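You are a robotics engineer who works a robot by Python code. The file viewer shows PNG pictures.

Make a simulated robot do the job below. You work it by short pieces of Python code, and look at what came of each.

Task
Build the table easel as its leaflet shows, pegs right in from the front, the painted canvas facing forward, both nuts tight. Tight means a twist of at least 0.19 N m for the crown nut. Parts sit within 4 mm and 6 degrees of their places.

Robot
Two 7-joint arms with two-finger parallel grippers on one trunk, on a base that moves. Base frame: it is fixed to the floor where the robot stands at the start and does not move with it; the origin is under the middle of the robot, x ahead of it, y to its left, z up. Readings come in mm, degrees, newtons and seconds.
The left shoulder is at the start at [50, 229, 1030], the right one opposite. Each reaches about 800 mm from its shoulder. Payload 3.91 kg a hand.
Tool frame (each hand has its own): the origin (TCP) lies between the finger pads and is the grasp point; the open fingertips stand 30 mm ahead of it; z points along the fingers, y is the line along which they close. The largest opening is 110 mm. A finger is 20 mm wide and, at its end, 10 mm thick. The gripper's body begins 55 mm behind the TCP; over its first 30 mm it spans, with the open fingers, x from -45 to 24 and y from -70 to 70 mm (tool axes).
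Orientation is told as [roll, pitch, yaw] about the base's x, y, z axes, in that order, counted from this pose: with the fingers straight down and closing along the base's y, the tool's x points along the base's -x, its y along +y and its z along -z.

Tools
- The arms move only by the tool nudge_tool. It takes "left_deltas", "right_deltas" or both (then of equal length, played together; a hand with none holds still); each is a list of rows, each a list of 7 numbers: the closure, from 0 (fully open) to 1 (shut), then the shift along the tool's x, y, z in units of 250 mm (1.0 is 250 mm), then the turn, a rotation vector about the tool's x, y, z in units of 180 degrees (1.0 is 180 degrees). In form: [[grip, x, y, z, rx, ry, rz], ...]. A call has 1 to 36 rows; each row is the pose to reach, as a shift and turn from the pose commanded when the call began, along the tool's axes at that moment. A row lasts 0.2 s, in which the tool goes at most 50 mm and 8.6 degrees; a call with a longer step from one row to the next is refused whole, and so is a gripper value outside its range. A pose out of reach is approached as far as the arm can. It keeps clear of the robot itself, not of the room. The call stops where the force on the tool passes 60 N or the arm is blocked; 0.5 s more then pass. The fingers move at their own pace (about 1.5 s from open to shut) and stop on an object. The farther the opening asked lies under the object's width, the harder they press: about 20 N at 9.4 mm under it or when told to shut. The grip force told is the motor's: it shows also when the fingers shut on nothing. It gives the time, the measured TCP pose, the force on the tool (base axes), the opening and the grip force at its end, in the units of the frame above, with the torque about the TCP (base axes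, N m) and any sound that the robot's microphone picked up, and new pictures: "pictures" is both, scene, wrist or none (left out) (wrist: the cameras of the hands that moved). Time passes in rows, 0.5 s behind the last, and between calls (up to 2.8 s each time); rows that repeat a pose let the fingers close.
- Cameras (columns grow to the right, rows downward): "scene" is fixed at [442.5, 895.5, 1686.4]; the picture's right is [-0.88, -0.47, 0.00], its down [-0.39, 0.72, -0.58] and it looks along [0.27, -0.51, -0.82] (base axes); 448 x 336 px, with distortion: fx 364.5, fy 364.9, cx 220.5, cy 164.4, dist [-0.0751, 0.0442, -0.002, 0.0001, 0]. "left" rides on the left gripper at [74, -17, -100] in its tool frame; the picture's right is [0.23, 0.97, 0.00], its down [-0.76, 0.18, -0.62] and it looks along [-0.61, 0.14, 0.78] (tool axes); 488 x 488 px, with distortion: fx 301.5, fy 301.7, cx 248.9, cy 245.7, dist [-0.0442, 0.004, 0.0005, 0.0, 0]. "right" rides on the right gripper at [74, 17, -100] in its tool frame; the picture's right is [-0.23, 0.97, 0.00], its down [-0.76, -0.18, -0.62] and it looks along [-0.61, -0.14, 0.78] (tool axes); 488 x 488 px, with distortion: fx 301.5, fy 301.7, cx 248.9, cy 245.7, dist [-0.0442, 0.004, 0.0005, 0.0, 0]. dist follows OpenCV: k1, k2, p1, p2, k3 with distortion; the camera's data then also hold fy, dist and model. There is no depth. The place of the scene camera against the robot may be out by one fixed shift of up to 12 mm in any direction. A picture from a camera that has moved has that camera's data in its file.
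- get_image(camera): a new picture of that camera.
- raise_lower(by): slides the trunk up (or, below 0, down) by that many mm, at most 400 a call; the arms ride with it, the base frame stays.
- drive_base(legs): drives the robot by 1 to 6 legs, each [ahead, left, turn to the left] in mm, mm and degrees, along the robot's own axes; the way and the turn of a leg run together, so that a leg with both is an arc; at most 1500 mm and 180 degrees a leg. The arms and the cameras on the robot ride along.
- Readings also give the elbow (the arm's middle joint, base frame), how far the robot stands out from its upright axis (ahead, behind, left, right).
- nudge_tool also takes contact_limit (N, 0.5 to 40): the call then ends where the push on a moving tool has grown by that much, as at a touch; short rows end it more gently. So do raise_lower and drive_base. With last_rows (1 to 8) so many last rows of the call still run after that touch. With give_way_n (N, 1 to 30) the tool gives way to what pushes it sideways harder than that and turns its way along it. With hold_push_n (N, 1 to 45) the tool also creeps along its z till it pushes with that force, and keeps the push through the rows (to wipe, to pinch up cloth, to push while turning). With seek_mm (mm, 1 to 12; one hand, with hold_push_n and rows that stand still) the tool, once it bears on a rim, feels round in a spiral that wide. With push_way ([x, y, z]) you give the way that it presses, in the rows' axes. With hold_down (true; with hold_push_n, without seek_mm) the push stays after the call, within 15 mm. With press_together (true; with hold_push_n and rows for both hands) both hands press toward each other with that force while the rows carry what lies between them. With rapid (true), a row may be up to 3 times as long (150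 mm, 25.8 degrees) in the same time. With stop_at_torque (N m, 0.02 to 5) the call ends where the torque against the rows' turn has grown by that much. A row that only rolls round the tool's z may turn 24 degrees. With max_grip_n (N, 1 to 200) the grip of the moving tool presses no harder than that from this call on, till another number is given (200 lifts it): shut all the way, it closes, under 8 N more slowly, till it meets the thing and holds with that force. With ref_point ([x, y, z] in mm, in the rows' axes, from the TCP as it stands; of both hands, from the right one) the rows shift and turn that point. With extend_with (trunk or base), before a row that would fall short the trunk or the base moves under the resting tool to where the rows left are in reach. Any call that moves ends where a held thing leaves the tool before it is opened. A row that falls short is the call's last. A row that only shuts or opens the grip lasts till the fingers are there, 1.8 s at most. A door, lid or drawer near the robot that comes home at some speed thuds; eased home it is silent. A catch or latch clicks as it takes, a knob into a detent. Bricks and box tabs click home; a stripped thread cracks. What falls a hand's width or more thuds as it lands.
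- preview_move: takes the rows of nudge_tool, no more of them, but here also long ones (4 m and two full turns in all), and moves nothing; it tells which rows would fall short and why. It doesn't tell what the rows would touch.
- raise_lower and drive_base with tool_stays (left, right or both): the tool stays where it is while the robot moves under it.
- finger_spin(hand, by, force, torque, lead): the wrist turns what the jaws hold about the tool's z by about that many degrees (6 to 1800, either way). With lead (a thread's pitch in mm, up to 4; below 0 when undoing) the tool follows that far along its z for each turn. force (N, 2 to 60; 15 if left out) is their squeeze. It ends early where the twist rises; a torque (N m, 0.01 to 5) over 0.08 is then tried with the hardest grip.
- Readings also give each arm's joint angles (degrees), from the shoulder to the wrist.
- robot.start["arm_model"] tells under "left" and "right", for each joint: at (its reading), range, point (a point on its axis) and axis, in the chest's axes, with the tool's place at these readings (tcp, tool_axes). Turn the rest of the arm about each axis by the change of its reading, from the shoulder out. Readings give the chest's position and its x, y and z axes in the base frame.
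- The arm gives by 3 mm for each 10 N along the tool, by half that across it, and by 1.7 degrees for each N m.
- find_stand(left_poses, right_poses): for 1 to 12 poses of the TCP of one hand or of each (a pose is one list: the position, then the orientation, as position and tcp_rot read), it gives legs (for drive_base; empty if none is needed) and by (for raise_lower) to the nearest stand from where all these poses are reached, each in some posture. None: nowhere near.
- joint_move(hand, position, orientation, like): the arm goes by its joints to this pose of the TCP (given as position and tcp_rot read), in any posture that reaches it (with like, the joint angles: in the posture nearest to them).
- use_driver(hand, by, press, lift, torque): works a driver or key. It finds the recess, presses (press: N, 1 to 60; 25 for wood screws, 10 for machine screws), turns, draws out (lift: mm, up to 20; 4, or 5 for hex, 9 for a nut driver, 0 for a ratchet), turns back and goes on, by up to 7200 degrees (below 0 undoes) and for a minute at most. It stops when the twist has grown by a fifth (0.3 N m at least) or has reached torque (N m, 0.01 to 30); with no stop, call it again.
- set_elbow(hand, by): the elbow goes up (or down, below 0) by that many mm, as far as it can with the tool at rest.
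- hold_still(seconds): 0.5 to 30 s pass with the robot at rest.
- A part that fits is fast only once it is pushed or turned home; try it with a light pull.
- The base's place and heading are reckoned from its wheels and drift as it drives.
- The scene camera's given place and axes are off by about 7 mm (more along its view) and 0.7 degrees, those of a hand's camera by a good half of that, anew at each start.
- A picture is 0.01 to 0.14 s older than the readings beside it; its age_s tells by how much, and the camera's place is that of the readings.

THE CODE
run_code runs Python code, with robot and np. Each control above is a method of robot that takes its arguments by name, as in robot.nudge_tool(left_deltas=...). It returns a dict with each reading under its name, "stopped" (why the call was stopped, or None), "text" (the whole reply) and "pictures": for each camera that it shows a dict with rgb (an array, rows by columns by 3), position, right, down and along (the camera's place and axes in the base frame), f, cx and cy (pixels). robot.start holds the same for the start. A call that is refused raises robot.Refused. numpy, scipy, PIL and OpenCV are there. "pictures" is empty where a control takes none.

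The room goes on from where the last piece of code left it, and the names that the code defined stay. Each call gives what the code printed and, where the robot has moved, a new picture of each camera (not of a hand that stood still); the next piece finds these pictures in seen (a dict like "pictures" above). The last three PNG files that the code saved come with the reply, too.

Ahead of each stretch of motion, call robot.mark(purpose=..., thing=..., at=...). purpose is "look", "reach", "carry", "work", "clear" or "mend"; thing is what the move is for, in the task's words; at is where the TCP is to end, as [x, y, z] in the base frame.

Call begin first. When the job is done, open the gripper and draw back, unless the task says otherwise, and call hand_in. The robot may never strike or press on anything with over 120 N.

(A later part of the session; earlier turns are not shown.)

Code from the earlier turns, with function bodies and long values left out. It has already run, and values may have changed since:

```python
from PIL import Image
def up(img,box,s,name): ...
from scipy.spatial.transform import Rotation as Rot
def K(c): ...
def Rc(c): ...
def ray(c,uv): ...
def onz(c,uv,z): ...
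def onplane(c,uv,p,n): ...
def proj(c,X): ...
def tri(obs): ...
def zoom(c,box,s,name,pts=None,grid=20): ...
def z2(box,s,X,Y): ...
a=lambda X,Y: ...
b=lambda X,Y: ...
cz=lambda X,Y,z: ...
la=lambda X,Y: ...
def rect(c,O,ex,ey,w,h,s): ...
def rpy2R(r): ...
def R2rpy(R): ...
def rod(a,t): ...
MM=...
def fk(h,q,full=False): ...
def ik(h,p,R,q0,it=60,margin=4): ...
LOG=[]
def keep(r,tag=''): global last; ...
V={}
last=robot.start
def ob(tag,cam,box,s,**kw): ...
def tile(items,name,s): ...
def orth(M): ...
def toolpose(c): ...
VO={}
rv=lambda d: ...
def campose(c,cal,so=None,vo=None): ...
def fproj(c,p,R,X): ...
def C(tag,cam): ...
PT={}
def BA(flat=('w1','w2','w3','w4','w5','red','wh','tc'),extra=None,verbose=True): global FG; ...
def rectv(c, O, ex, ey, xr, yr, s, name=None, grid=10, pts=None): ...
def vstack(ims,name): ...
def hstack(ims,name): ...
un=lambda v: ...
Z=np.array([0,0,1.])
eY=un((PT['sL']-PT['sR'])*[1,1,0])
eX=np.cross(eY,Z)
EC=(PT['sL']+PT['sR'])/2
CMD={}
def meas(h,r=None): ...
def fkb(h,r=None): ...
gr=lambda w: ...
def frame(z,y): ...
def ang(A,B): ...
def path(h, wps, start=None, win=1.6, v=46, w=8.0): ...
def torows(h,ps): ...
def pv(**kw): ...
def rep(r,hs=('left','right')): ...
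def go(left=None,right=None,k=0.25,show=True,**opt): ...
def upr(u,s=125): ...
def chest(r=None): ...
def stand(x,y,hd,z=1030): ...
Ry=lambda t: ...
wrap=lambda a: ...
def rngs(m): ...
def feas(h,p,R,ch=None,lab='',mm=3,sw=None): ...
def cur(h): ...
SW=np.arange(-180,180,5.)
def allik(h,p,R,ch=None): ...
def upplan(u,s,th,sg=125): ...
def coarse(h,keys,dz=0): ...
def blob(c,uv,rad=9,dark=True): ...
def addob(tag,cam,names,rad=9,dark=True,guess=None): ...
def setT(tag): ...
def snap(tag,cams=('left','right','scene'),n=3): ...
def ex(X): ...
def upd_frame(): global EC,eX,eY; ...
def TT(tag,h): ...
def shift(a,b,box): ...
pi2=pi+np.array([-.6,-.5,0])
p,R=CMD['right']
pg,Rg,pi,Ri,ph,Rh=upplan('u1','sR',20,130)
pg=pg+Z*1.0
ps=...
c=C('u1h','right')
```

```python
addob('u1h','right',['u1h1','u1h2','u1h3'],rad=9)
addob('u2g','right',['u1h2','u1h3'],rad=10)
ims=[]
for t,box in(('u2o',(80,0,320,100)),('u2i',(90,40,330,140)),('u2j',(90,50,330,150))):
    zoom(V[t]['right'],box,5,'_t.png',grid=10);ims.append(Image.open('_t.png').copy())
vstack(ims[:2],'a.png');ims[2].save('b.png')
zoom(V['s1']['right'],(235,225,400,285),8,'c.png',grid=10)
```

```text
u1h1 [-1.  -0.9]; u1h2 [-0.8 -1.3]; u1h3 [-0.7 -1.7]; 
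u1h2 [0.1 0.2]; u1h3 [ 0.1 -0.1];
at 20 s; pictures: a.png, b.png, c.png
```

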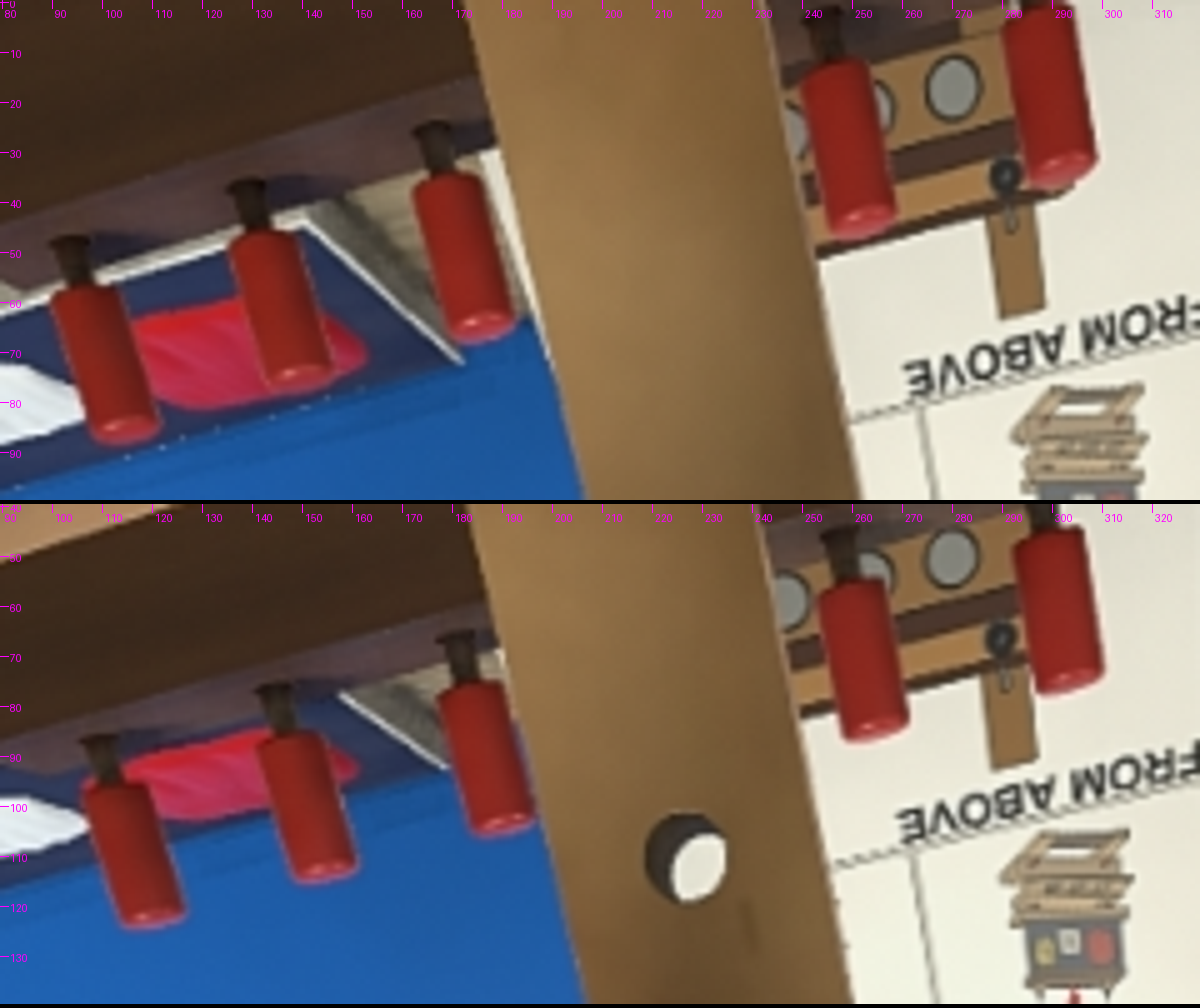

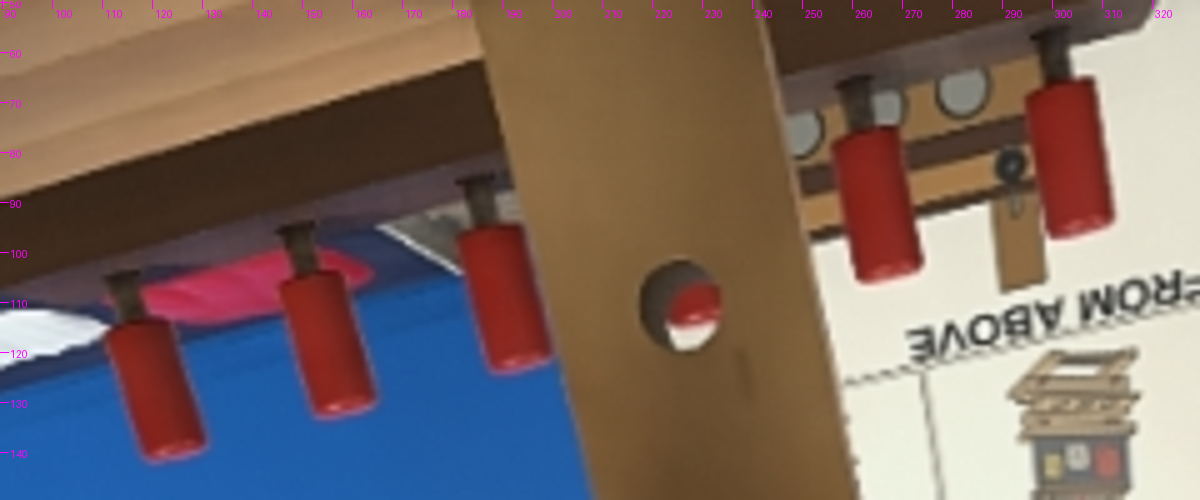

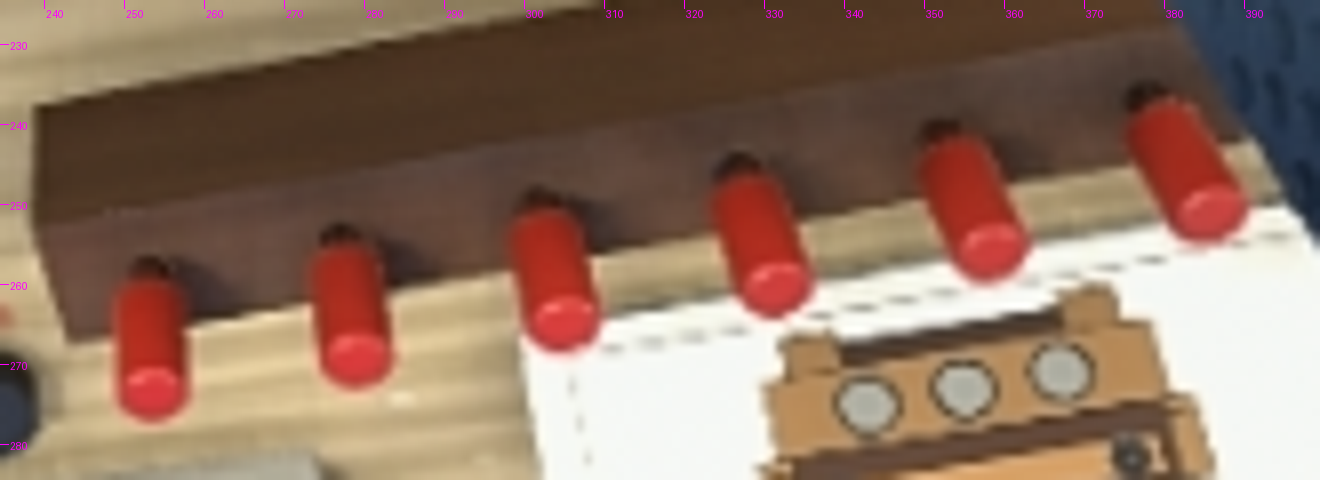

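```python
ob('u2o','right',(80,0),5,g1=(126,429),g2=(302,379),g3=(485,326),g5=(866,220),g6=(1063,169),lfc=(954,87),lfn=(1005,176))
ob('u2i','right',(90,40),5,g1=(153,916-504),g2=(326,871-504),g3=(504,824-504),g5=(876,728-504),g6=(1070,680-504),lfc=(952,558-504),lfn=(1001,638-504))
ob('u2j','right',(90,50),5,g1=(175,452),g2=(346,408),g3=(520,364),g5=(890,272),g6=(1081,228),lfc=(962,90),lfn=(1011,164))
ob('s1','right',(235,225),8,g1=(153,393),g2=(357,360),g3=(563,324),g4=(775,289),g5=(991,251),g6=(1210,213),lfc=(1061,371),lfn=(1131,454))
ob('start','scene',(100,50),5,g1=(468,262),g2=(441,301),g3=(414,342),g4=(386,385),g5=(357,428),g6=(328,474))
BA(extra=ex);ZT=np.mean([PT[n][2] for n in('w1','w2','w3','w4','w5')]);print('\nZT',ZT);upd_frame()
for k,x in VO.items(): print(k,x.round(2).tolist())
```

```text
('s1', 'left') rms 0.09 []
('s1', 'right') rms 0.09 []
('start', 'left') rms 0.16 []
('start', 'right') rms 0.09 []
('start', 'scene') rms 0.18 [('tc', [-0.0, -1.0])]
('u1h', 'right') rms 0.10 []
('u2g', 'right') rms 0.03 []
('u2h', 'right') rms 0.05 []
('u2i', 'right') rms 0.08 []
('u2j', 'right') rms 0.16 []
('u2o', 'right') rms 0.15 []
left fing [-0.2  0.1 -0.  -0.4  0.1  0.2  0.   0.1]
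right fing [ 0.2 -0.1  0.1  0.4 -0.5 -0.2  0.2  0. ]
left [-0.42, -2.87, -2.03, 0.03, 0.04, -0.14]
right [1.39, -1.34, 3.55, -0.5, 0.1, 0.0]
scene [2.37, 5.85, -8.21, 0.02, 0.85, -0.6]
fg [-0.3  0.7 -0.1] so {0: array([-0.1, -3.1, -0.2])}
u1h1 [627.2 -31.7 775.1]; u1h2 [682.  -27.8 775.2]; u1h3 [736.8 -24.  775.1]; u2h1 [619.    9.2 775.1]; u2h2 [673.5  16.6 775.2]; u2h3 [728.   23.8 775.2]; sR [728.  134.7 824.3]; pR [706.7 132.3 799.3]; w1 [824.   59.8 759.2]; tc [585.4 -65.4 759.1]; tray1 [653.9 443.4 787.1]; tray2 [641.2 622.9 787.6]; led1 [736.  452.5 779.5]; led2 [719.2 631.7 779.5]; rec1 [591.1 467.1 772.7]; rec2 [586.3 528.8 773.5]; red [559.6 348.8 759.3]; wh [540.3 584.6 759.3]; pL [690.  311.5 800. ]; w2 [644.  356.5 759.1]; w3 [672.1 402.9 759.2]; blue [608.5 327.9 760.6]; sL [711.5 313.9 824.3]; dk1 [808.  453.9 784.5]; dk2 [794.1 633.3 785.6]; cr2 [850.9 637.1 770.2]; w4 [810.4 358.5 759.1]; w5 [859.5 224.9 759.1]; nut1 [961.3 152.9 772.2]; nut2 [899.8 637.7 771. ]; g1 [900.7 198.1 834.7]; g2 [898.4 236.  834.8]; g3 [895.5 273.8 834.8]; g5 [890.  349.4 834.6]; g6 [886.8 386.9 834.8]; lfc [967.1 382.4 789.7]; lfn [976.4 392.4 806.9]; g4 [893.3 311.4 834.1]; 
ZT 759.1602980112038
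('s1', 'left') [0.09, 0.28, 0.14, 0.02, -0.01, 0.02]
('s1', 'right') [-0.12, 0.06, 0.06, 0.01, -0.01, 0.0]
('start', 'left') [0.01, -0.07, -0.23, -0.03, 0.01, 0.01]
('start', 'right') [-0.01, 0.02, -0.08, 0.0, 0.0, -0.02]
('u2h', 'right') [-0.14, -0.57, 0.07, -0.01, 0.0, 0.01]
('u1h', 'right') [0.46, 0.2, 0.32, 0.0, -0.0, -0.01]
('u2g', 'right') [-0.34, -0.09, -0.05, 0.0, 0.0, -0.0]
('u2i', 'right') [-0.04, 0.21, -0.03, -0.01, 0.01, 0.02]
('u2j', 'right') [0.25, 0.07, -0.21, 0.03, -0.01, -0.0]
('u2o', 'right') [-0.15, -0.19, 0.07, -0.01, 0.0, 0.0]
at 20 s; pictures: none, as the robot has not moved
```

```python
rectv(C('u1h','right'),EC,-eY,eX,(100,150),(-35,35),8,'a.png',grid=5)
CMD['right']=TT('u1h','right')
pg,Rg,pi,Ri,ph,Rh=upplan('u1','sR',20,130)
r=go(right=path('right',[(pg+Z*20,Rg,gr(36),.6),(pg,Rg,gr(36),.35)])+[(pg,Rg,1.0)])
v=snap('u1g',('right',));c=C('u1g','right');b2=blob(c,(226,110),12);b3=blob(c,(254,236),10);print(b2,b3)
pT,RT=TT('u1g','right');H2=onz(c,b2,ZT+16);H3=onz(c,b3,ZT+16)
print('in tool',RT.T@(H2-pT),RT.T@(H3-pT),'plan',ph+Rh@[-8,0,75],ph+Rh@[-8,0,130])
assert 18<last['right_opening']<25
pi=np.r_[PT['sR'][:2],ZT+65]-Ri@ph
ps=path('right',[(pg+Z*45,Rg,1,.7),(pg+Z*160+np.array([-20,20,0]),orth(Rg+Ri)),(pi+Z*40-eY*25,Ri),(pi+Z*36,Ri,1,.6),(pi+Z*8,Ri,1,.3)])
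for p,R,g in ps: print(p+R@ph,end=' ')
q=pv(right=ps)
if 'every row' in q['text']:
    robot.mark(purpose='carry',thing='second upright',at=(pi-Z*45).tolist())
    r=go(right=ps);v=snap('u1o');print(TT('u1o','right')[0],pi+Z*8)
```

```text
t 22.2 stopped: None
right p [738.7 -24.1 792.8] rpy [ 0.1 20.   3.9] | -cmd [ 1.8 -0.1 -0.5] [0.09, 0.01, -0.11] fk-cmd [ 1.3 -0.1 -0.6] 
   F [0.5, 0.2, 0.2] T [-0.02, 0.0, 0.0] open 21.8 gf 19.4 q [99.7, 41.4, -115.9, 83.6, -67.5, 87.4, -142.7] elb [582.7, -204.2, 1060.5]
   right joints allow a turn about the tool's z of: [320.0, -30.0]
   chest position: [257.1, 193.3, 1029.6]
(np.float64(224.71796681138775), np.float64(107.2417785252175)) (np.float64(253.148662381245), np.float64(232.9416994712996))
in tool [46.7 -0.2 35.5] [-5.  -0.1 16.6] plan [45.5  0.  35.8] [-6.2  0.  17. ]
[607.5 -33.  776.6] [607.3 -32.7 800.1] [607.8 -30.5 813.5] [610.6 -26.9 816.8] [615.5 -23.  820.7] [622.5 -18.9 825.9] [631.2 -14.7 832.6] [641.7  -8.2 839.3] [654.2   6.8 841.2] [668.2  26.9 841.1] [683.   47.2 843.2] [698.3  67.5 847.5] [713.8  87.9 854.3] [725.9 109.3 860.7] [728.6 128.5 858.5] [728.  134.7 847.5] [728.  134.7 836.3] [728.  134.7 832.2] 18 rows: every row is in reach
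t 26.2 stopped: None
right p [701.5 132.4 962.3] rpy [  0.2 -70.1   5.2] | -cmd [-0.5  0.1  0.1] [0.08, -0.09, 0.13] fk-cmd [ 0.5  0.1 -0.1] 
   F [0.8, 0.2, -1.3] T [0.01, 0.05, 0.02] open 21.7 gf 20.0 q [114.4, 31.6, -113.0, 139.8, -150.5, 93.2, -65.5] elb [590.7, -154.2, 1134.1]
   right joints allow a turn about the tool's z of: [260.0, -150.0]
   chest position: [257.2, 193.3, 1029.5]
[702.  132.7 962. ] [702.  132.3 962.2]
at 26 s; pictures: scene, right, a.png
```

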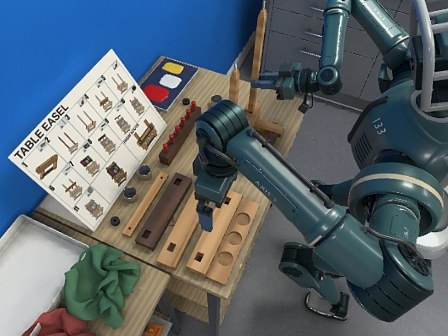

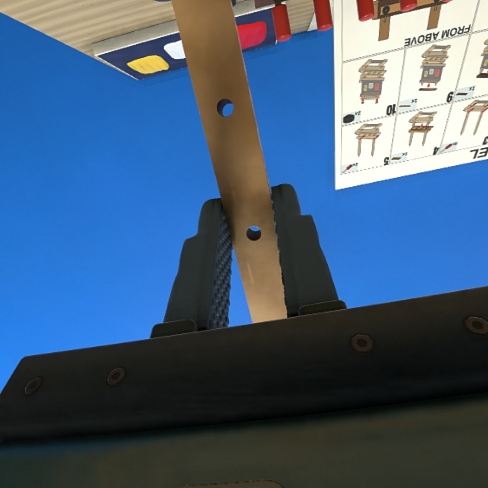

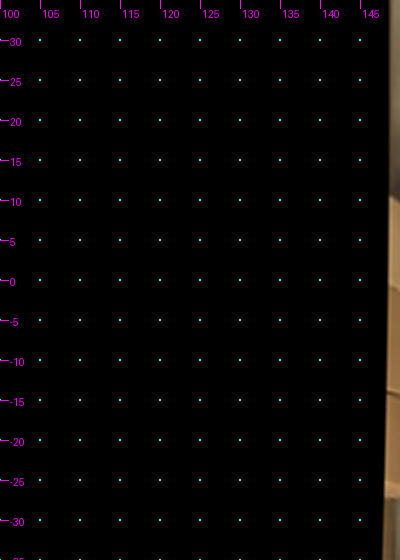

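```python
ph=ph+np.array([1.2,-.15,-.35])
pi=np.r_[PT['sR'][:2],ZT+65]-Ri@ph+np.array([-.2,-.4,0])
ps=[(pi+Z*z,Ri,1) for z in(4,1,-2,-6,-11,-16,-21,-26,-31,-36,-40,-43,-46,-48,-50)]
r=go(right=ps,contact_limit=10)
print('foot',meas('right')[0]+meas('right')[1]@ph)
v=snap('u1i');print(TT('u1i','right')[0],pi)
rectv(C('u1i','right'),np.r_[PT['sR'][:2],ZT+65]-eX*8,-eY,Z,(-50,50),(-25,100),7,'a.png',grid=5)
```

```text
t 29.1 stopped: stopped in row 12 (right hand): the force on the tool changed by as much as was asked; the commanded pose now lies on the row's line, as far along as the tool got
right p [702.2 132.5 920.5] rpy [ -0.8 -69.9   5.8] | -cmd [-0.3  0.3 15.3] [-0.28, 0.07, -0.21] fk-cmd [ 0.2  1.  16.4] 
   F [-0.4, -0.6, -3.6] T [0.07, 0.12, -0.06] open 21.9 gf 19.9 q [109.0, 29.2, -117.9, 138.8, -157.8, 95.1, -62.0] elb [601.8, -144.0, 1112.3]
   right joints allow a turn about the tool's z of: [240.0, -150.0]
   chest position: [257.3, 193.3, 1029.4]
   stopped in row 12 (right hand): the force on the tool changed by as much as was asked; the commanded pose now lies on the row's line, as far along as the tool got
foot [727.3 133.9 789.5]
[702.3 132.9 921.3] [702.5 132.2 955.2]
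at 29 s; pictures: scene, right, a.png
```

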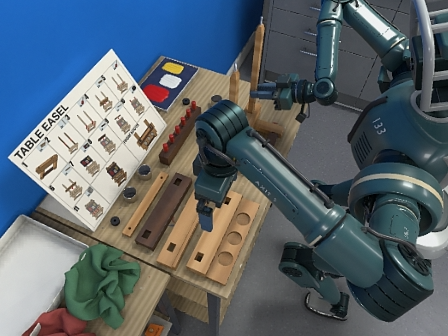

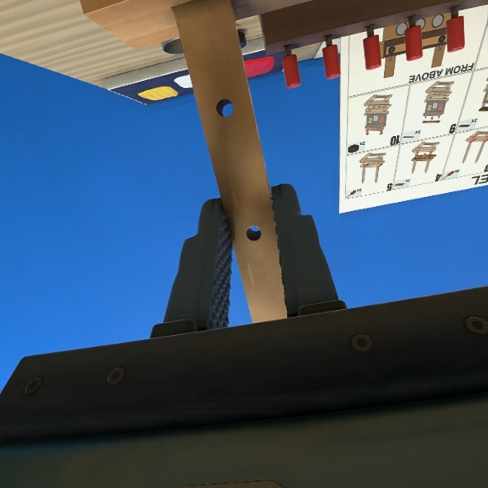

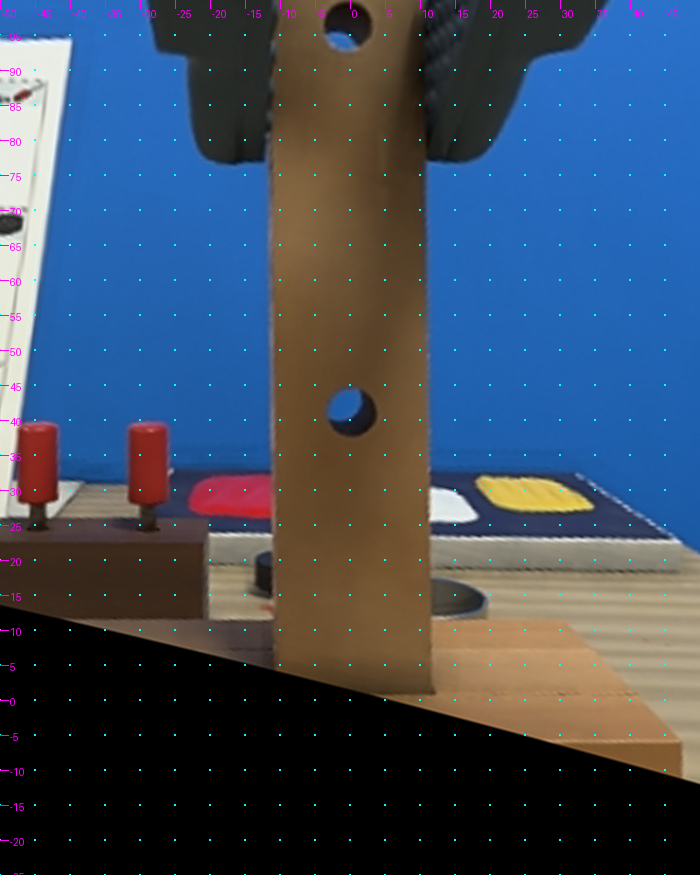

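```python
pT,RT=TT('u1i','right');CMD['right']=(pT,RT)
R2=rv([0.45,0,0])@RT;p2=pT+np.array([-.2,-.9,0])
ps=[(p2+Z*z,R2,1) for z in(-1,-3,-6,-9,-12,-14,-16)]
r=go(right=ps,contact_limit=15)
print('foot',meas('right')[0]+meas('right')[1]@ph)
v=snap('u1j');print(TT('u1j','right')[0],pi)
rectv(C('u1j','right'),np.r_[PT['sR'][:2],ZT+65]-eX*8,-eY,Z,(-50,50),(-25,100),7,'a.png',grid=5)
```

```text
t 30.7 stopped: None
right p [702.  132.7 910.3] rpy [  1.2 -70.7   4. ] | -cmd [-0.1  0.7  5. ] [0.28, -0.7, 0.04] fk-cmd [-0.6 -0.5  5. ] 
   F [0.1, -0.9, 9.3] T [-0.07, -0.08, -0.02] open 21.9 gf 20.3 q [107.1, 28.9, -119.7, 138.7, -161.2, 95.9, -60.3] elb [606.9, -140.7, 1102.0]
   right joints allow a turn about the tool's z of: [240.0, -150.0]
   chest position: [256.6, 193.3, 1029.7]
foot [728.8 135.9 779.6]
[701.8 131.9 909.2] [702.5 132.2 955.2]
at 31 s; pictures: scene, right, a.png
```

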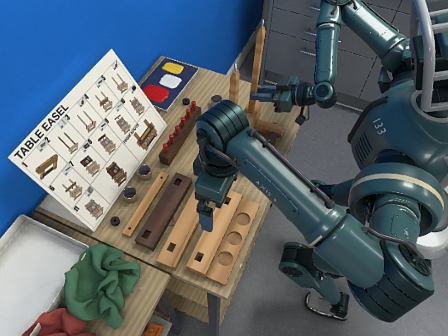

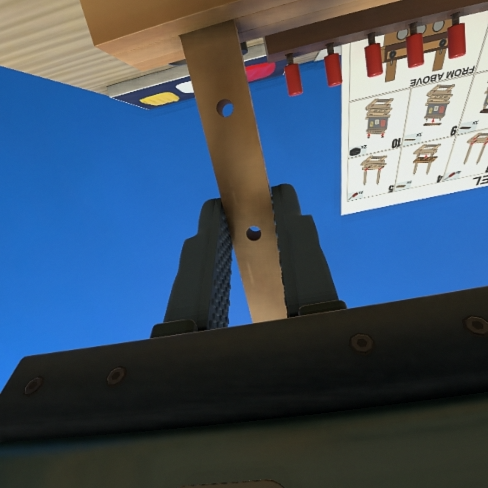

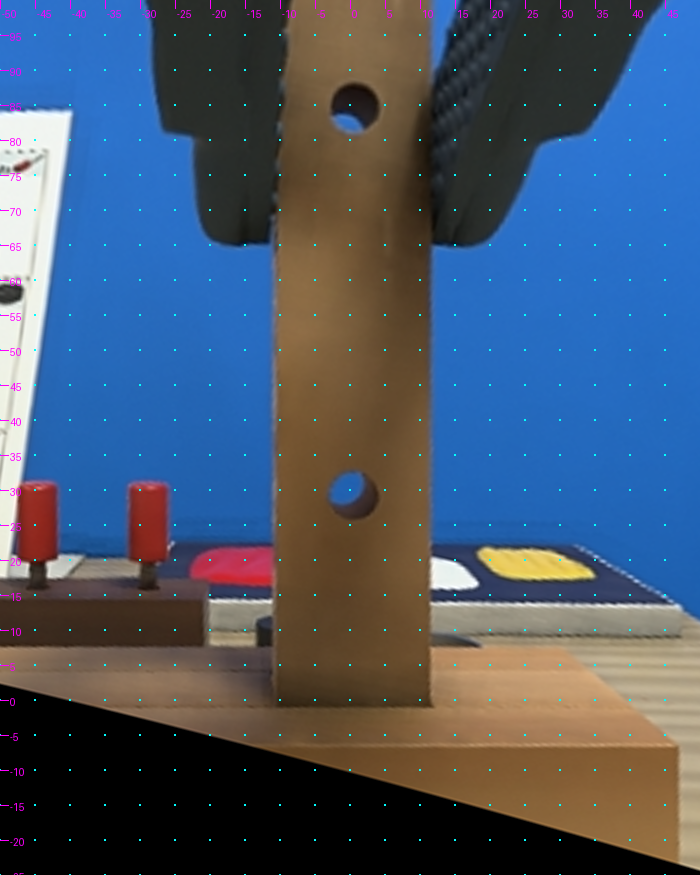

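```python
c=C('u2j','right')
ims=[]
for g in('g3','g5','g6'):
    d=PT[g]-c['position'];d[2]=0;d=un(d)
    ims.append(rectv(c,PT[g],np.cross(d,Z),Z,(-15,15),(-45,8),12,grid=5))
hstack(ims,'a.png')
def track(h,q,poses,ch,Wt=np.ones(7),sub=4):
    o,A=ch;q=np.array(q,float);lo,hi=MM[h]['rng'].T;out=[]
    pp,RR=fk(h,q);pa,Ra=pp,RR
    for ps in poses:
        pb=A.T@(ps[0]-o);Rb=A.T@ps[1];w=Rot.from_matrix(Rb@Ra.T).as_rotvec()
        n=max(2,int(max(np.linalg.norm(pb-pa)/12,np.degrees(np.linalg.norm(w))/2.5)))
        for t in np.arange(1,n+1)/n:
            p=pa+(pb-pa)*t;R=Rot.from_rotvec(w*t).as_matrix()@Ra
            for k in range(3):
                pp,RR,pts,axs=fk(h,q,True);e=np.r_[(p-pp)/300,Rot.from_matrix(R@RR.T).as_rotvec()]
                J=np.vstack([np.cross(axs,pp-pts).T/300,axs.T]);W=Wt.copy()
                for j in range(2):
                    dq=W*(J.T@np.linalg.solve((J*W)@J.T+1e-4*np.eye(6),e))
                    bl=((q+np.degrees(dq)<lo+2)&(dq<0))|((q+np.degrees(dq)>hi-2)&(dq>0))
                    if not bl.any(): break
                    W=W*~bl
                q=np.clip(q+np.degrees(dq),lo+2,hi-2)
        pp,RR=fk(h,q);out.append((q.copy(),max(np.linalg.norm(pp-pb),ang(RR,Rb)*3)));pa,Ra=pb,Rb
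    return out
ch=chest();q=[111.9,11.8,-77.6,82.9,-69.7,108.4,-103.2]
for r in LOG:
    o=track('right',q,[meas('right',r)],ch)[-1];print(o[0],np.array(r['right_joint angles']),round(o[1],1));q=r['right_joint angles']
```

```text
[  88.4   39.4  -87.8   85.9  -77.3  105.2 -134.7] [  92.7   39.5  -95.    86.2  -73.9  101.1 -135.6] 0.0
[  87.6   38.2  -97.4   85.1  -77.2   96.  -136.2] [  87.    38.2  -96.8   85.1  -77.7   96.  -136.3] 0.0
[ 107.6   -3.5 -101.8  111.4 -141.5  101.6  -65.5] [ 113.1   -4.9 -105.3  111.4 -136.9   98.2  -60.9] 0.0
[ 109.6   -6.4 -110.3  112.2 -141.1   98.8  -56.5] [ 112.7   -7.5 -112.4  112.1 -138.7   96.4  -53.9] 0.0
[ 110.9   -8.7 -114.2  111.1 -139.9   96.2  -52.7] [ 111.1   -8.6 -114.3  111.2 -139.9   96.   -52.7] 0.0
[ 111.    -8.8 -114.3  111.2 -139.8   96.1  -52.6] [ 111.    -8.7 -114.3  111.2 -139.9   96.   -52.6] 0.0
[ 102.7   42.7 -111.9   84.5  -66.4   94.  -141.3] [ 104.1   42.4 -113.6   84.4  -65.3   93.4 -141.8] 0.0
[  99.1   41.5 -115.1   83.3  -67.9   87.8 -142.7] [  99.7   41.4 -115.9   83.6  -67.5   87.4 -142.7] 0.0
[ 116.1   31.  -114.5  139.9 -149.9   92.3  -64.1] [ 114.4   31.6 -113.   139.8 -150.5   93.2  -65.5] 0.0
[ 109.    29.1 -118.3  138.8 -157.9   95.1  -61.7] [ 109.    29.2 -117.9  138.8 -157.8   95.1  -62. ] 0.0
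[ 107.1   28.7 -119.8  138.5 -161.3   95.9  -60.2] [ 107.1   28.9 -119.7  138.7 -161.2   95.9  -60.3] 0.0
at 31 s; pictures: a.png
```

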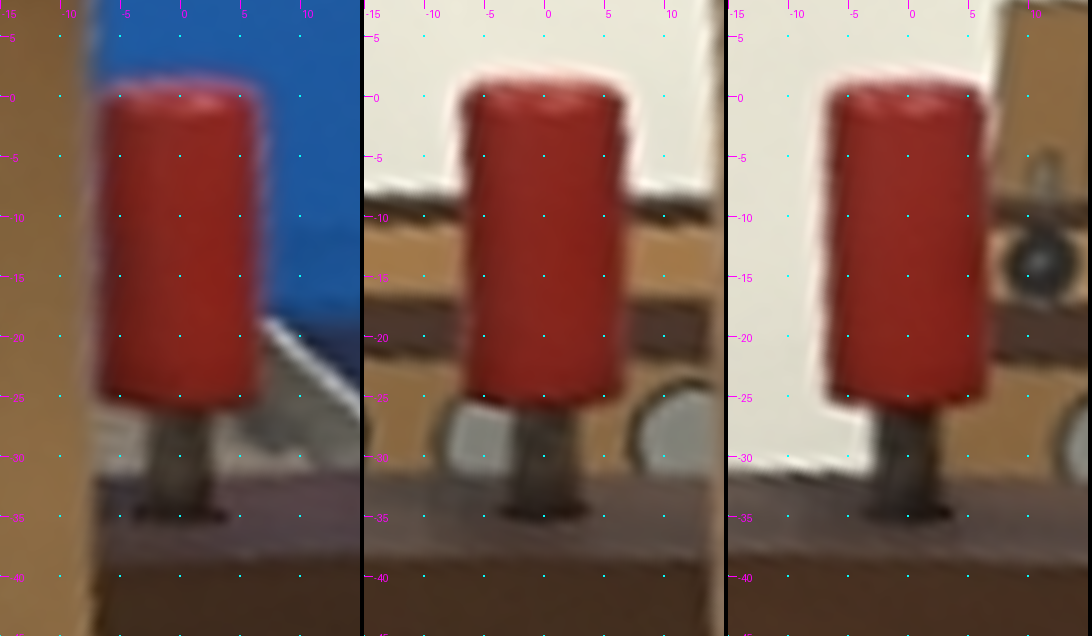

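```python
def EF(): return np.stack([eX,eY,Z],1)
def E2W(v): return np.r_[EC[:2],ZT]+EF()@np.array(v,float)
def W2E(p): return EF().T@(np.array(p,float)-np.r_[EC[:2],ZT])
OB={}
def box(n,lo,hi,F=None,o=None):
    lo=np.array(lo,float);hi=np.array(hi,float);F=EF() if F is None else F;o=E2W([0,0,0]) if o is None else o
    OB[n]=(o+F@(lo+hi)/2,F,(hi-lo)/2)
def easel_boxes():
    box('beam',[-22,-130,20],[22,130,65]);box('upR',[-8,-101,20],[8,-79,388]);box('upL',[-8,79,20],[8,101,388])
    box('footR',[-125,-107,0],[105,-73,20]);box('footL',[-125,73,0],[105,107,20]);box('xbar',[-110,-75,0],[-80,75,13])
easel_boxes()
for n in('tc','g1','g6','tray1','tray2','dk1','dk2','cr2','nut1','nut2','lfc','lfn'): print(n,W2E(PT[n]),end='; ')
box('table',[-160,-276,-700],[470,1200,0]);box('wall',[470,-1000,-700],[600,1500,1500])
box('rack',[163,-65,0],[197,170,40]);box('pegs',[172,-50,40],[188,155,76]);box('bars',[-130,180,0],[185,455,30])
box('cupA',[120,-150,0],[160,-110,36]);box('cupBC',[200,190,0],[245,345,36])
box('leaf',[0,40,0],[5,480,310],EF()@rv([0,29,0]),E2W([245,0,0]))
def gpts(h,opening=30):
    sg=1 if h=='right' else -1;P=[]
    for x in np.linspace(-45,24,4):
        for y in np.linspace(-70,70,9):
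            for z in(-55,-85): P.append((x,y,z,0))
    for x in(-45,0,20):
        for y in(-25,0,25):
            for z in(-110,-135): P.append((x,y,z,25))
    P+=[(0,0,-190,52),(74,17*sg,-100,22),(60,14*sg,-125,12),(45,10*sg,-145,12)]
    return np.array(P,float)
def fpts(op):
    return np.array([(x,s*(op/2+t),z,0) for x in(-10,10) for s in(-1,1) for z,ts in((30,(0,9)),(10,(0,12)),(5,(15,)),(-20,(0,20)),(-50,(0,25))) for t in ts],float)
def sdf(P,skip=()):
    best=(1e9,None,None)
    for n,(c,F,hs) in OB.items():
        if n in skip: continue
        d=np.abs((P[:,:3]-c)@F)-hs;s=np.linalg.norm(np.maximum(d,0),axis=1)+np.minimum(d.max(1),0)-P[:,3];i=s.argmin()
        if s[i]<best[0]: best=(round(float(s[i]),1),n,int(i))
    return best
def armpts(h,q,ch):
    o,A=ch;p,R,pts,axs=fk(h,q,True);S_,E_,W_=[o+A@pts[i] for i in(1,3,5)]
    P=[np.r_[S_+(E_-S_)*t,55] for t in np.linspace(.3,1,6)]+[np.r_[E_+(W_-E_)*t,45-5*t] for t in np.linspace(.1,.9,9)]
    return np.array(P)
def handpts(h,p,R,G=None):
    G=gpts(h) if G is None else G;return np.c_[p+G[:,:3]@R.T,G[:,3]]
def sim(h,ps,q=None,ch=None,skipf=(),held=None,skiph=(),show=True,other=None):
    ch=ch or chest();q=last[h+'_joint angles'] if q is None else q;tr=track(h,q,ps,ch);lo,hi=MM[h]['rng'].T
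    mg=[np.minimum(x-lo,hi-x) for x,e in tr];k=int(np.argmin([m.min() for m in mg]))
    a=min((sdf(armpts(h,x,ch))+(i,) for i,(x,e) in enumerate(tr)),key=lambda t:t[0])
    b=min((sdf(handpts(h,p[0],p[1]))+(i,) for i,p in enumerate(ps)),key=lambda t:t[0])
    f=min((sdf(handpts(h,p[0],p[1],fpts(110*(1-p[2]) if p[2]<1 else 13)),skipf)+(i,) for i,p in enumerate(ps)),key=lambda t:t[0])
    hd=min((sdf(handpts(h,p[0],p[1],held),skiph)+(i,) for i,p in enumerate(ps)),key=lambda t:t[0]) if held is not None else None
    err=max(e for x,e in tr)
    if show: print(h,len(ps),'rows err %.1f margin %.0f (j%d row %d)'%(err,mg[k].min(),mg[k].argmin()+1,k),'arm',a,'hand',b,'fing',f,'held',hd,'qend',tr[-1][0].round().astype(int).tolist())
    return dict(q=tr[-1][0],err=err,mg=mg[k].min(),arm=a,hand=b,fing=f,held=hd,tr=tr)
def pegpick(g,psi,th,side=1):
    t=np.radians(th);hv=np.array([np.cos(np.radians(psi)),np.sin(np.radians(psi)),0])
    R=frame(hv*np.sin(t)-Z*np.cos(t),np.cross(Z,hv)*side)
    sh=np.r_[PT[g][:2],ZT+50.4]      # peg shoulder
    p=sh+Z*2.5-R@np.array([10*side,0,30.])
    return p,R,R.T@(sh-p),R.T@(-Z)
def pegput(hole,sh_t,ax_t,phi,depth=0):
    # peg axis along eX; tool comes from above, rolled by phi about the peg
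    k=un(np.array([0,0,1.])-ax_t*ax_t[2]);A=np.stack([ax_t,k,np.cross(ax_t,k)],1)
    dn=Rot.from_rotvec(eX*np.radians(phi)).apply(-Z);R=np.stack([eX,dn,np.cross(eX,dn)],1)@A.T
    return hole+eX*depth-R@sh_t,R
HO=lambda s,k:E2W([-22 if k==0 else -8,90*s,40+55*k])
print()
for h,gs,psis,s in(('right',('g1','g3'),(50,70),-1),('left',('g6','g4'),(-40,-60),1)):
    for side in(1,-1):
        for g in gs:
            for psi in psis:
                p,R,sh,ax=pegpick(g,psi,45,side);feas(h,p,R,lab='%s %s side%d psi%d'%(h,g,side,psi))
        p,R=pegput(HO(s,0),sh,ax,0);feas(h,p,R,lab=h+' put side%d'%side)
```

```text
tc [-160.3 -276.2   -0.1]; g1 [177.8 -42.7  75.5]; g6 [181.2 146.6  75.6]; tray1 [-45.5 224.2  27.9]; tray2 [-41.7 404.1  28.4]; dk1 [108.9 220.6  25.3]; dk2 [111.5 400.5  26.4]; cr2 [168.4 399.   11.1]; nut1 [234.  -93.3  13. ]; nut2 [217.1 395.1  11.9]; lfc [260.7 134.8  30.5]; lfn [271.  143.8  47.7]; 
right g1 side1 psi50 q4=78  | b0 [(-5, 35), (135, 140)] sw10 q[46, 0, -14, 79, -148, 82, 156] el[559, -6, 827] | b1 [(-20, 140)] sw60 q[64, 25, -58, 79, 64, -59, -2] el[597, -124, 913]
right g1 side1 psi70 q4=65  | b0 [(-20, 140)] sw60 q[68, 23, -58, 65, -94, 63, 145] el[607, -112, 928] | b1 [(-30, 125)] sw60 q[68, 23, -58, 65, 86, -63, -35] el[607, -112, 928]
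right g3 side1 psi50 q4=72  | b0 [(0, 20), (80, 125), (145, 145)] sw10 q[48, -7, -20, 73, -153, 78, 161] el[562, 34, 841] | b1 [(-10, 145)] sw60 q[67, 15, -62, 73, 58, -57, 5] el[613, -69, 920]
right g3 side1 psi70 q4=59  | b0 [(-15, 140)] sw40 q[62, 7, -43, 60, -114, 69, 147] el[606, -33, 899] | b1 [(-15, 125)] sw60 q[70, 13, -61, 60, 82, -59, -30] el[619, -60, 934]
right put side1 q4=133  | b0 [(-15, 0), (70, 145)] sw85 q[75, 37, -95, 134, -153, 94, 97] el[590, -179, 963] | b1 [(-5, 145)] sw60 q[48, 33, -69, 134, 15, -103, -105] el[542, -169, 855]
right g1 side-1 psi50 q4=78  | b0 [(-5, 140)] sw60 q[64, 25, -58, 79, -116, 59, -2] el[597, -124, 913] | b1 [(-20, 35), (135, 140)] sw5 q[45, -3, -10, 79, 29, -84, 153] el[555, 8, 825]
right g1 side-1 psi70 q4=65  | b0 [(-20, 140)] sw60 q[68, 23, -58, 65, -94, 63, -35] el[607, -112, 928] | b1 [(-30, 125)] sw60 q[68, 23, -58, 65, 86, -63, 145] el[607, -112, 928]
right g3 side-1 psi50 q4=72  | b0 [(0, 145)] sw60 q[67, 15, -62, 73, -122, 57, 5] el[613, -69, 920] | b1 [(-10, 20), (80, 125), (145, 145)] sw5 q[48, -10, -16, 73, 23, -79, 159] el[557, 47, 839]
right g3 side-1 psi70 q4=59  | b0 [(-15, 140)] sw60 q[70, 13, -61, 60, -98, 59, -30] el[619, -60, 934] | b1 [(-15, 125)] sw40 q[62, 7, -43, 60, 66, -69, 147] el[606, -33, 899]
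right put side-1 q4=133  | b0 [(-5, 0), (70, 145)] sw85 q[75, 37, -95, 134, -153, 94, -83] el[590, -179, 963] | b1 [(-15, 145)] sw60 q[48, 33, -69, 134, 15, -103, 75] el[542, -169, 855]
left g6 side1 psi-40 q4=80  | b0 [(-15, 65), (110, 135)] sw10 q[44, 8, -6, 81, -142, 86, 149] el[513, 484, 824] | b1 [(-30, 135)] sw60 q[60, 35, -52, 81, 71, -60, -12] el[508, 610, 911]
left g6 side1 psi-60 q4=65  | b0 [(-20, 135)] sw60 q[65, 32, -53, 65, -89, 67, 136] el[527, 596, 928] | b1 [(-30, 120)] sw60 q[65, 32, -53, 65, 91, -67, -44] el[527, 596, 928]
left g4 side1 psi-40 q4=79  | b0 [(-5, 35), (135, 140)] sw10 q[45, 1, -13, 79, -147, 83, 155] el[522, 448, 826] | b1 [(-20, 140)] sw60 q[63, 27, -57, 79, 64, -59, -3] el[536, 572, 912]
left g4 side1 psi-60 q4=65  | b0 [(-20, 140)] sw60 q[67, 25, -57, 66, -94, 63, 144] el[548, 562, 928] | b1 [(-30, 125)] sw60 q[67, 25, -57, 66, 86, -63, -36] el[548, 562, 928]
left put side1 q4=132  | b0 [(-15, 5), (70, 150)] sw85 q[76, 33, -96, 133, -152, 97, 99] el[539, 597, 963] | b1 [(-10, 150)] sw70 q[60, 32, -81, 133, 20, -103, -93] el[514, 593, 897]
left g6 side-1 psi-40 q4=80  | b0 [(-15, 135)] sw60 q[60, 35, -52, 81, -109, 60, -12] el[508, 610, 911] | b1 [(-30, 65), (110, 135)] sw5 q[44, 5, -2, 81, 35, -88, 146] el[515, 468, 822]
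left g6 side-1 psi-60 q4=65  | b0 [(-20, 135)] sw60 q[65, 32, -53, 65, -89, 67, -44] el[527, 596, 928] | b1 [(-30, 120)] sw60 q[65, 32, -53, 65, 91, -67, 136] el[527, 596, 928]
left g4 side-1 psi-40 q4=79  | b0 [(-5, 140)] sw60 q[63, 27, -57, 79, -116, 59, -3] el[536, 572, 912] | b1 [(-20, 35), (135, 140)] sw5 q[45, -2, -9, 79, 29, -85, 152] el[521, 432, 824]
left g4 side-1 psi-60 q4=65  | b0 [(-20, 140)] sw60 q[67, 25, -57, 66, -94, 63, -36] el[548, 562, 928] | b1 [(-30, 125)] sw60 q[67, 25, -57, 66, 86, -63, 144] el[548, 562, 928]
left put side-1 q4=132  | b0 [(-10, 5), (70, 150)] sw85 q[76, 33, -96, 133, -152, 97, -81] el[539, 597, 963] | b1 [(-15, 150)] sw70 q[60, 32, -81, 133, 20, -103, 87] el[514, 593, 897]
at 31 s; pictures: none, as the robot has not moved
```

```python
def best(h,p,R,b,sw,ch=None):
    Q,mg,el=allik(h,p,R,ch);return Q[b,int(np.argmin(abs(SW-sw)))]
def jsim(h,q0,q1,ch=None,n=25):
    ch=ch or chest();o,A=ch;worst=[];P=[]
    for t in np.linspace(0,1,n):
        q=np.array(q0)+(np.array(q1)-q0)*t;p,R=fk(h,q);p=o+A@p;R=A@R;P.append(p)
        worst.append(min(sdf(armpts(h,q,ch)),sdf(handpts(h,p,R)),sdf(handpts(h,p,R,fpts(36))),key=lambda t:t[0])+(round(t,2),))
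    print('jsim',min(worst,key=lambda t:t[0]),[w[0] for w in worst[::3]],np.array(P)[::4].round().tolist())
p,R=TT('u1j','right')
ret=path('right',[(p-R[:,2]*28,R,None,.6),(p-R[:,2]*28-eY*60+Z*5,R),(p-R[:,2]*10-eY*150+Z*20,R@rv([0,-15,0]))],start=(p,R,gr(38)))
s=sim('right',ret,skipf=('upR',))
pp,Rp,sh,ax=pegpick('g1',65,45)
for pre in(pp-Rp[:,2]*60+Z*10,pp-Rp[:,2]*110+Z*10):
  for sw in(70,90):
    q1=best('right',pre,Rp,1,sw);print(pre,q1);jsim('right',s['q'],q1)
```

```text
right 6 rows err 63.1 margin 2 (j3 row 3) arm (150.9, 'upR', 14, 3) hand (63.5, 'upR', 8, 0) fing (68.3, 'beam', 19, 0) held None qend [133, 33, -145, 140, -162, 87, -48]
[876.8 146.8 892.8] [ 74.8  33.9 -65.7  78.3  90.7 -60.3 -23.1]
jsim (-41.5, 'upR', 90, np.float64(0.62)) [26.5, 6.2, -1.9, 9.4, -11.3, -41.5, -20.3, 25.1, 47.3] [[741.0, 30.0, 954.0], [702.0, 80.0, 844.0], [643.0, 203.0, 854.0], [687.0, 298.0, 971.0], [827.0, 271.0, 1044.0], [919.0, 184.0, 980.0], [877.0, 147.0, 893.0]]
[876.8 146.8 892.8] [ 89.7  36.6 -90.   78.3 107.6 -47.7 -25.6]
jsim (-32.9, 'upR', 83, np.float64(0.54)) [26.5, 21.9, 4.2, -7.5, -26.2, -24.9, -5.3, 32.1, 47.3] [[741.0, 30.0, 954.0], [702.0, 48.0, 840.0], [645.0, 154.0, 833.0], [691.0, 255.0, 925.0], [823.0, 249.0, 991.0], [908.0, 176.0, 951.0], [877.0, 147.0, 893.0]]
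[861.8 114.8 928.1] [ 77.   39.7 -63.8  83.4  93.8 -64.1 -22.2]
jsim (-25.2, 'upR', 81, np.float64(0.62)) [26.5, 9.2, -3.3, 15.6, -6.8, -25.2, -8.9, 27.2, 47.2] [[741.0, 30.0, 954.0], [697.0, 81.0, 846.0], [638.0, 203.0, 864.0], [686.0, 287.0, 991.0], [826.0, 247.0, 1066.0], [910.0, 153.0, 1004.0], [862.0, 115.0, 928.0]]
[861.8 114.8 928.1] [ 94.   42.7 -90.2  83.4 110.4 -50.9 -25.5]
jsim (-29.6, 'upR', 79, np.float64(0.62)) [26.5, 24.8, 9.4, -2.9, -21.3, -29.6, -10.9, 28.8, 47.3] [[741.0, 30.0, 954.0], [698.0, 47.0, 843.0], [642.0, 152.0, 843.0], [691.0, 245.0, 943.0], [823.0, 225.0, 1014.0], [901.0, 144.0, 976.0], [862.0, 115.0, 928.0]]
at 31 s; pictures: none, as the robot has not moved
```

```python
def ori(psi,th,roll=0):
    # tool tilted th from straight down toward heading psi; camera on the lower side; then rolled
    t=np.radians(th);hv=np.array([np.cos(np.radians(psi)),np.sin(np.radians(psi)),0])
    return frame(hv*np.sin(t)-Z*np.cos(t),np.cross(Z,hv))@rv([0,0,roll])
PEG=lambda sh,ax:np.array([np.r_[sh+ax*t,3] for t in(0,25,50)]+[np.r_[sh-ax*20,6.5]])
pp,Rp,sh,ax=pegpick('g1',60,45)
pre=pp+Z*38-Rp[:,2]*10
w1=[(p-R[:,2]*28+Z*3,ori(5,55),None,.7),((695,40,945),ori(5,30)),((765,-15,965),ori(30,10,110)),((835,50,950),ori(60,30,240)),(pre+Z*25-Rp[:,2]*20,Rp,gr(30)),(pre,Rp,None,.5)]
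ps1=path('right',w1,start=(p,R,gr(38)),w=12.5)
s1=sim('right',ps1,skipf=('upR',))
ps2=path('right',[(pp,Rp),(pp+Z*62,Rp)],start=(pre,Rp,1));s2=sim('right',ps2,q=s1['q'],skipf=('pegs',))
for phi in(0,20):
  pu,Ru=pegput(HO(-1,0),sh,ax,phi,-62);print(pu,R2rpy(Ru),Ru[:,2].round(2))
  w3=[((850,80,930),ori(55,35,-20)),((745,0,935),ori(35,30,-70)),((645,60,890),ori(15,40,-130)),(pu+Z*15-eX*8,Ru),(pu,Ru,None,.5),(pu+eX*62,Ru)]
  ps3=path('right',w3,start=(pp+Z*62,Rp,1));s3=sim('right',ps3,q=s2['q'],held=PEG(sh,ax),skiph=('beam','upR'))
  for x,e in s3['tr'][::3]: print(x.round(),end='')
  print()
CMD['right']=(p,R);pv(right=ps1)
```

```text
right 33 rows err 0.0 margin 4 (j4 row 1) arm (62.5, 'upR', 14, 32) hand (18.8, 'upR', 16, 4) fing (23.1, 'pegs', 18, 32) held None qend [108, 26, -123, 75, -45, 29, 150]
right 4 rows err 0.0 margin 21 (j7 row 3) arm (59.9, 'upR', 14, 3) hand (53.0, 'upR', 90, 1) fing (33.2, 'rack', 18, 1) held None qend [109, 25, -123, 74, -44, 31, 151]
[613.7 124.2 813.3] [   0.    45.  -174.7] [ 0.7  0.1 -0.7]
right 22 rows err 26.9 margin 2 (j6 row 16) arm (64.8, 'upR', 14, 0) hand (30.1, 'upR', 16, 3) fing (2.5, 'beam', 19, 21) held (4.9, 'pegs', 2, 0) qend [60, 36, -80, 134, -159, 99, 85]
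[ 111.   26. -123.   76.  -45.   32.  150.][ 125.   40. -131.   92.  -56.   41.  140.][ 139.   52. -139.  113.  -73.   44.  133.][ 146.   52. -145.  130.  -96.   44.  138.][ 139.   47. -139.  142. -119.   53.  146.][  54.   38.  -60.  142. -146.  108.  100.][  55.   31.  -78.  142. -162.  113.   88.][  60.   36.  -80.  134. -159.   99.   85.]
[614.2 119.4 812.4] [-27.2  41.6 166.4] [ 0.7  0.3 -0.7]
right 21 rows err 42.0 margin 2 (j3 row 10) arm (64.5, 'upR', 14, 0) hand (30.2, 'upR', 16, 3) fing (1.4, 'footR', 10, 19) held (4.1, 'pegs', 2, 0) qend [71, 49, -93, 137, -158, 74, 105]
[ 111.   26. -123.   76.  -45.   32.  150.][ 124.   40. -130.   92.  -55.   41.  140.][ 138.   51. -139.  111.  -72.   44.  134.][ 146.   53. -145.  129.  -93.   44.  137.][ 143.   46. -142.  142. -118.   50.  148.][  46.   41.  -54.  142. -148.   98.   97.][  72.   47.  -97.  142. -161.   79.  110.]
33 rows: right hand would fall short: row 19, 20, 21, 22, 23, 24, 25, 26, 27, 28, 29, 30, 31, 32, 33 (row 19: joint 3, 5 at its end (1 is at the shoulder); short by 2.0 mm and 94.0 degrees; another posture of the arm reaches the last pose; with extend_with the robot looks for a place from which the rows are in reach)
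at 31 s; pictures: scene
```

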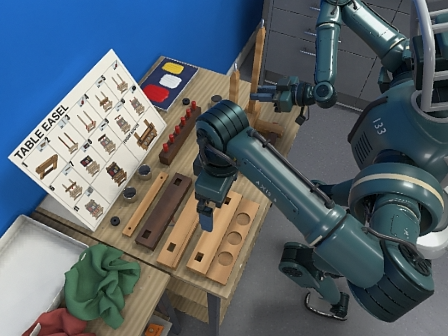

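```python
def torows(h,ps):
    p0,R0_=CMD[h];out=[];prev=np.zeros(3)
    for p,R,g in ps:
        w=Rot.from_matrix(R0_.T@R).as_rotvec();a=np.linalg.norm(w)
        if a>1e-6: w=min((w/a*(a+2*np.pi*k) for k in(-1,0,1)),key=lambda x:np.linalg.norm(x-prev))
        prev=w;out.append([float(g)]+(R0_.T@(p-p0)/250).tolist()+(w/np.pi).tolist())
    return out
pv(right=ps1)
o,A=chest()
for dz in(60,110,160):
    ch=(o+Z*dz,A);print('dz',dz)
    for g in('g1','g3'):
        pp,Rp,sh,ax=pegpick(g,62,45);feas('right',pp,Rp,ch,lab=g)
    for k in(0,1,2):
        for phi in(0,):
            pu,Ru=pegput(HO(-1,k),sh,ax,phi,-60);feas('right',pu,Ru,ch,lab='put%d'%k)
```

```text
33 rows: every row is in reach
dz 60
g1 q4=67  | b0 [(-15, 140)] sw35 q[50, 14, -35, 68, -121, 67, 147] el[573, -73, 908] | b1 [(-25, 125)] sw60 q[61, 23, -59, 68, 77, -54, -27] el[592, -115, 956]
g3 q4=62  | b0 [(-10, 140)] sw25 q[51, 1, -31, 62, -132, 67, 149] el[574, -7, 906] | b1 [(-15, 130)] sw60 q[64, 13, -63, 62, 72, -51, -20] el[606, -62, 962]
put0 q4=138  | b0 [(-30, 15), (100, 135)] sw105 q[89, 25, -126, 138, -158, 92, 126] el[621, -124, 1072] | b1 [(-20, 135)] sw60 q[42, 36, -83, 138, 1, -102, -96] el[515, -182, 897]
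put1 q4=141 
put2 q4=144 
dz 110
g1 q4=62  | b0 [(-20, 140)] sw55 q[55, 20, -55, 63, -106, 52, 147] el[581, -100, 978] | b1 [(-30, 125)] sw60 q[57, 21, -60, 63, 78, -49, -32] el[585, -106, 988]
g3 q4=56  | b0 [(-15, 140)] sw30 q[49, 3, -37, 57, -128, 59, 146] el[570, -14, 950] | b1 [(-20, 125)] sw60 q[60, 11, -65, 57, 74, -46, -25] el[599, -53, 995]
put0 q4=131  | b0 [(-30, 20), (120, 125)] sw-15 q[-20, -2, -29, 132, 152, 72, 21] el[233, -20, 843] | b1 [(-25, 125)] sw60 q[38, 37, -87, 132, -5, -94, -93] el[500, -188, 937]
put1 q4=136  | b0 [(-30, 10), (95, 135)] sw105 q[89, 27, -124, 137, -157, 90, 123] el[618, -132, 1126] | b1 [(-15, 135)] sw60 q[42, 36, -80, 137, 3, -100, -98] el[517, -181, 948]
put2 q4=141 
dz 160
g1 q4=55  | b0 [(-20, 140)] sw60 q[54, 18, -61, 55, -99, 45, 141] el[580, -91, 1023] | b1 [(-30, 120), (140, 140)] sw60 q[54, 18, -61, 55, 81, -45, -39] el[580, -91, 1023]
g3 q4=48  | b0 [(-20, 140)] sw60 q[57, 8, -66, 49, -103, 41, 147] el[591, -37, 1030] | b1 [(-20, 125)] sw60 q[57, 8, -66, 49, 77, -41, -33] el[591, -37, 1030]
put0 q4=123  | b0 [(-30, 35)] sw-15 q[-22, 1, -28, 124, 152, 62, 26] el[223, -33, 896] | b1 [(-30, 115)] sw60 q[35, 37, -90, 124, -10, -87, -90] el[487, -187, 976]
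put1 q4=130  | b0 [(-30, 15), (115, 125)] sw-20 q[-20, -8, -26, 131, 152, 71, 14] el[234, 12, 896] | b1 [(-20, 125)] sw60 q[38, 37, -84, 131, -3, -93, -95] el[501, -187, 987]
put2 q4=137  | b0 [(-30, 10), (95, 135)] sw105 q[90, 27, -124, 137, -156, 90, 123] el[618, -133, 1179] | b1 [(-15, 135)] sw60 q[43, 36, -79, 137, 4, -101, -98] el[519, -181, 999]
at 31 s; pictures: scene
```

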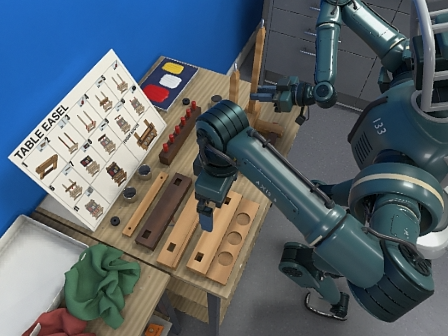

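```python
def bright(c,g=0.6):
    c=dict(c);c['rgb']=(255*(c['rgb']/255.)**g).astype(np.uint8);return c
ims=[]
for t,h in(('start','left'),('start','right'),('s1','left'),('u1j','right'),('u2j','right')):
    c=bright(C(t,'scene'));p_,R_t=toolpose(V[t][h])
    print(t,h,(R_t.T@un(p_-c['position'])).round(2))
    ims.append(rectv(c,p_,-R_t[:,0],-R_t[:,2],(-120,120),(-40,270),2.2,grid=20))
hstack(ims[:3],'a.png');hstack(ims[3:],'b.png')
```

```text
start left [ 0.1 -0.7  0.7]
start right [ 0.  -0.8  0.6]
s1 left [-0.2 -0.5  0.9]
u1j right [ 0.6 -0.7  0.4]
u2j right [ 0.7 -0.6  0.4]
at 31 s; pictures: a.png, b.png
```

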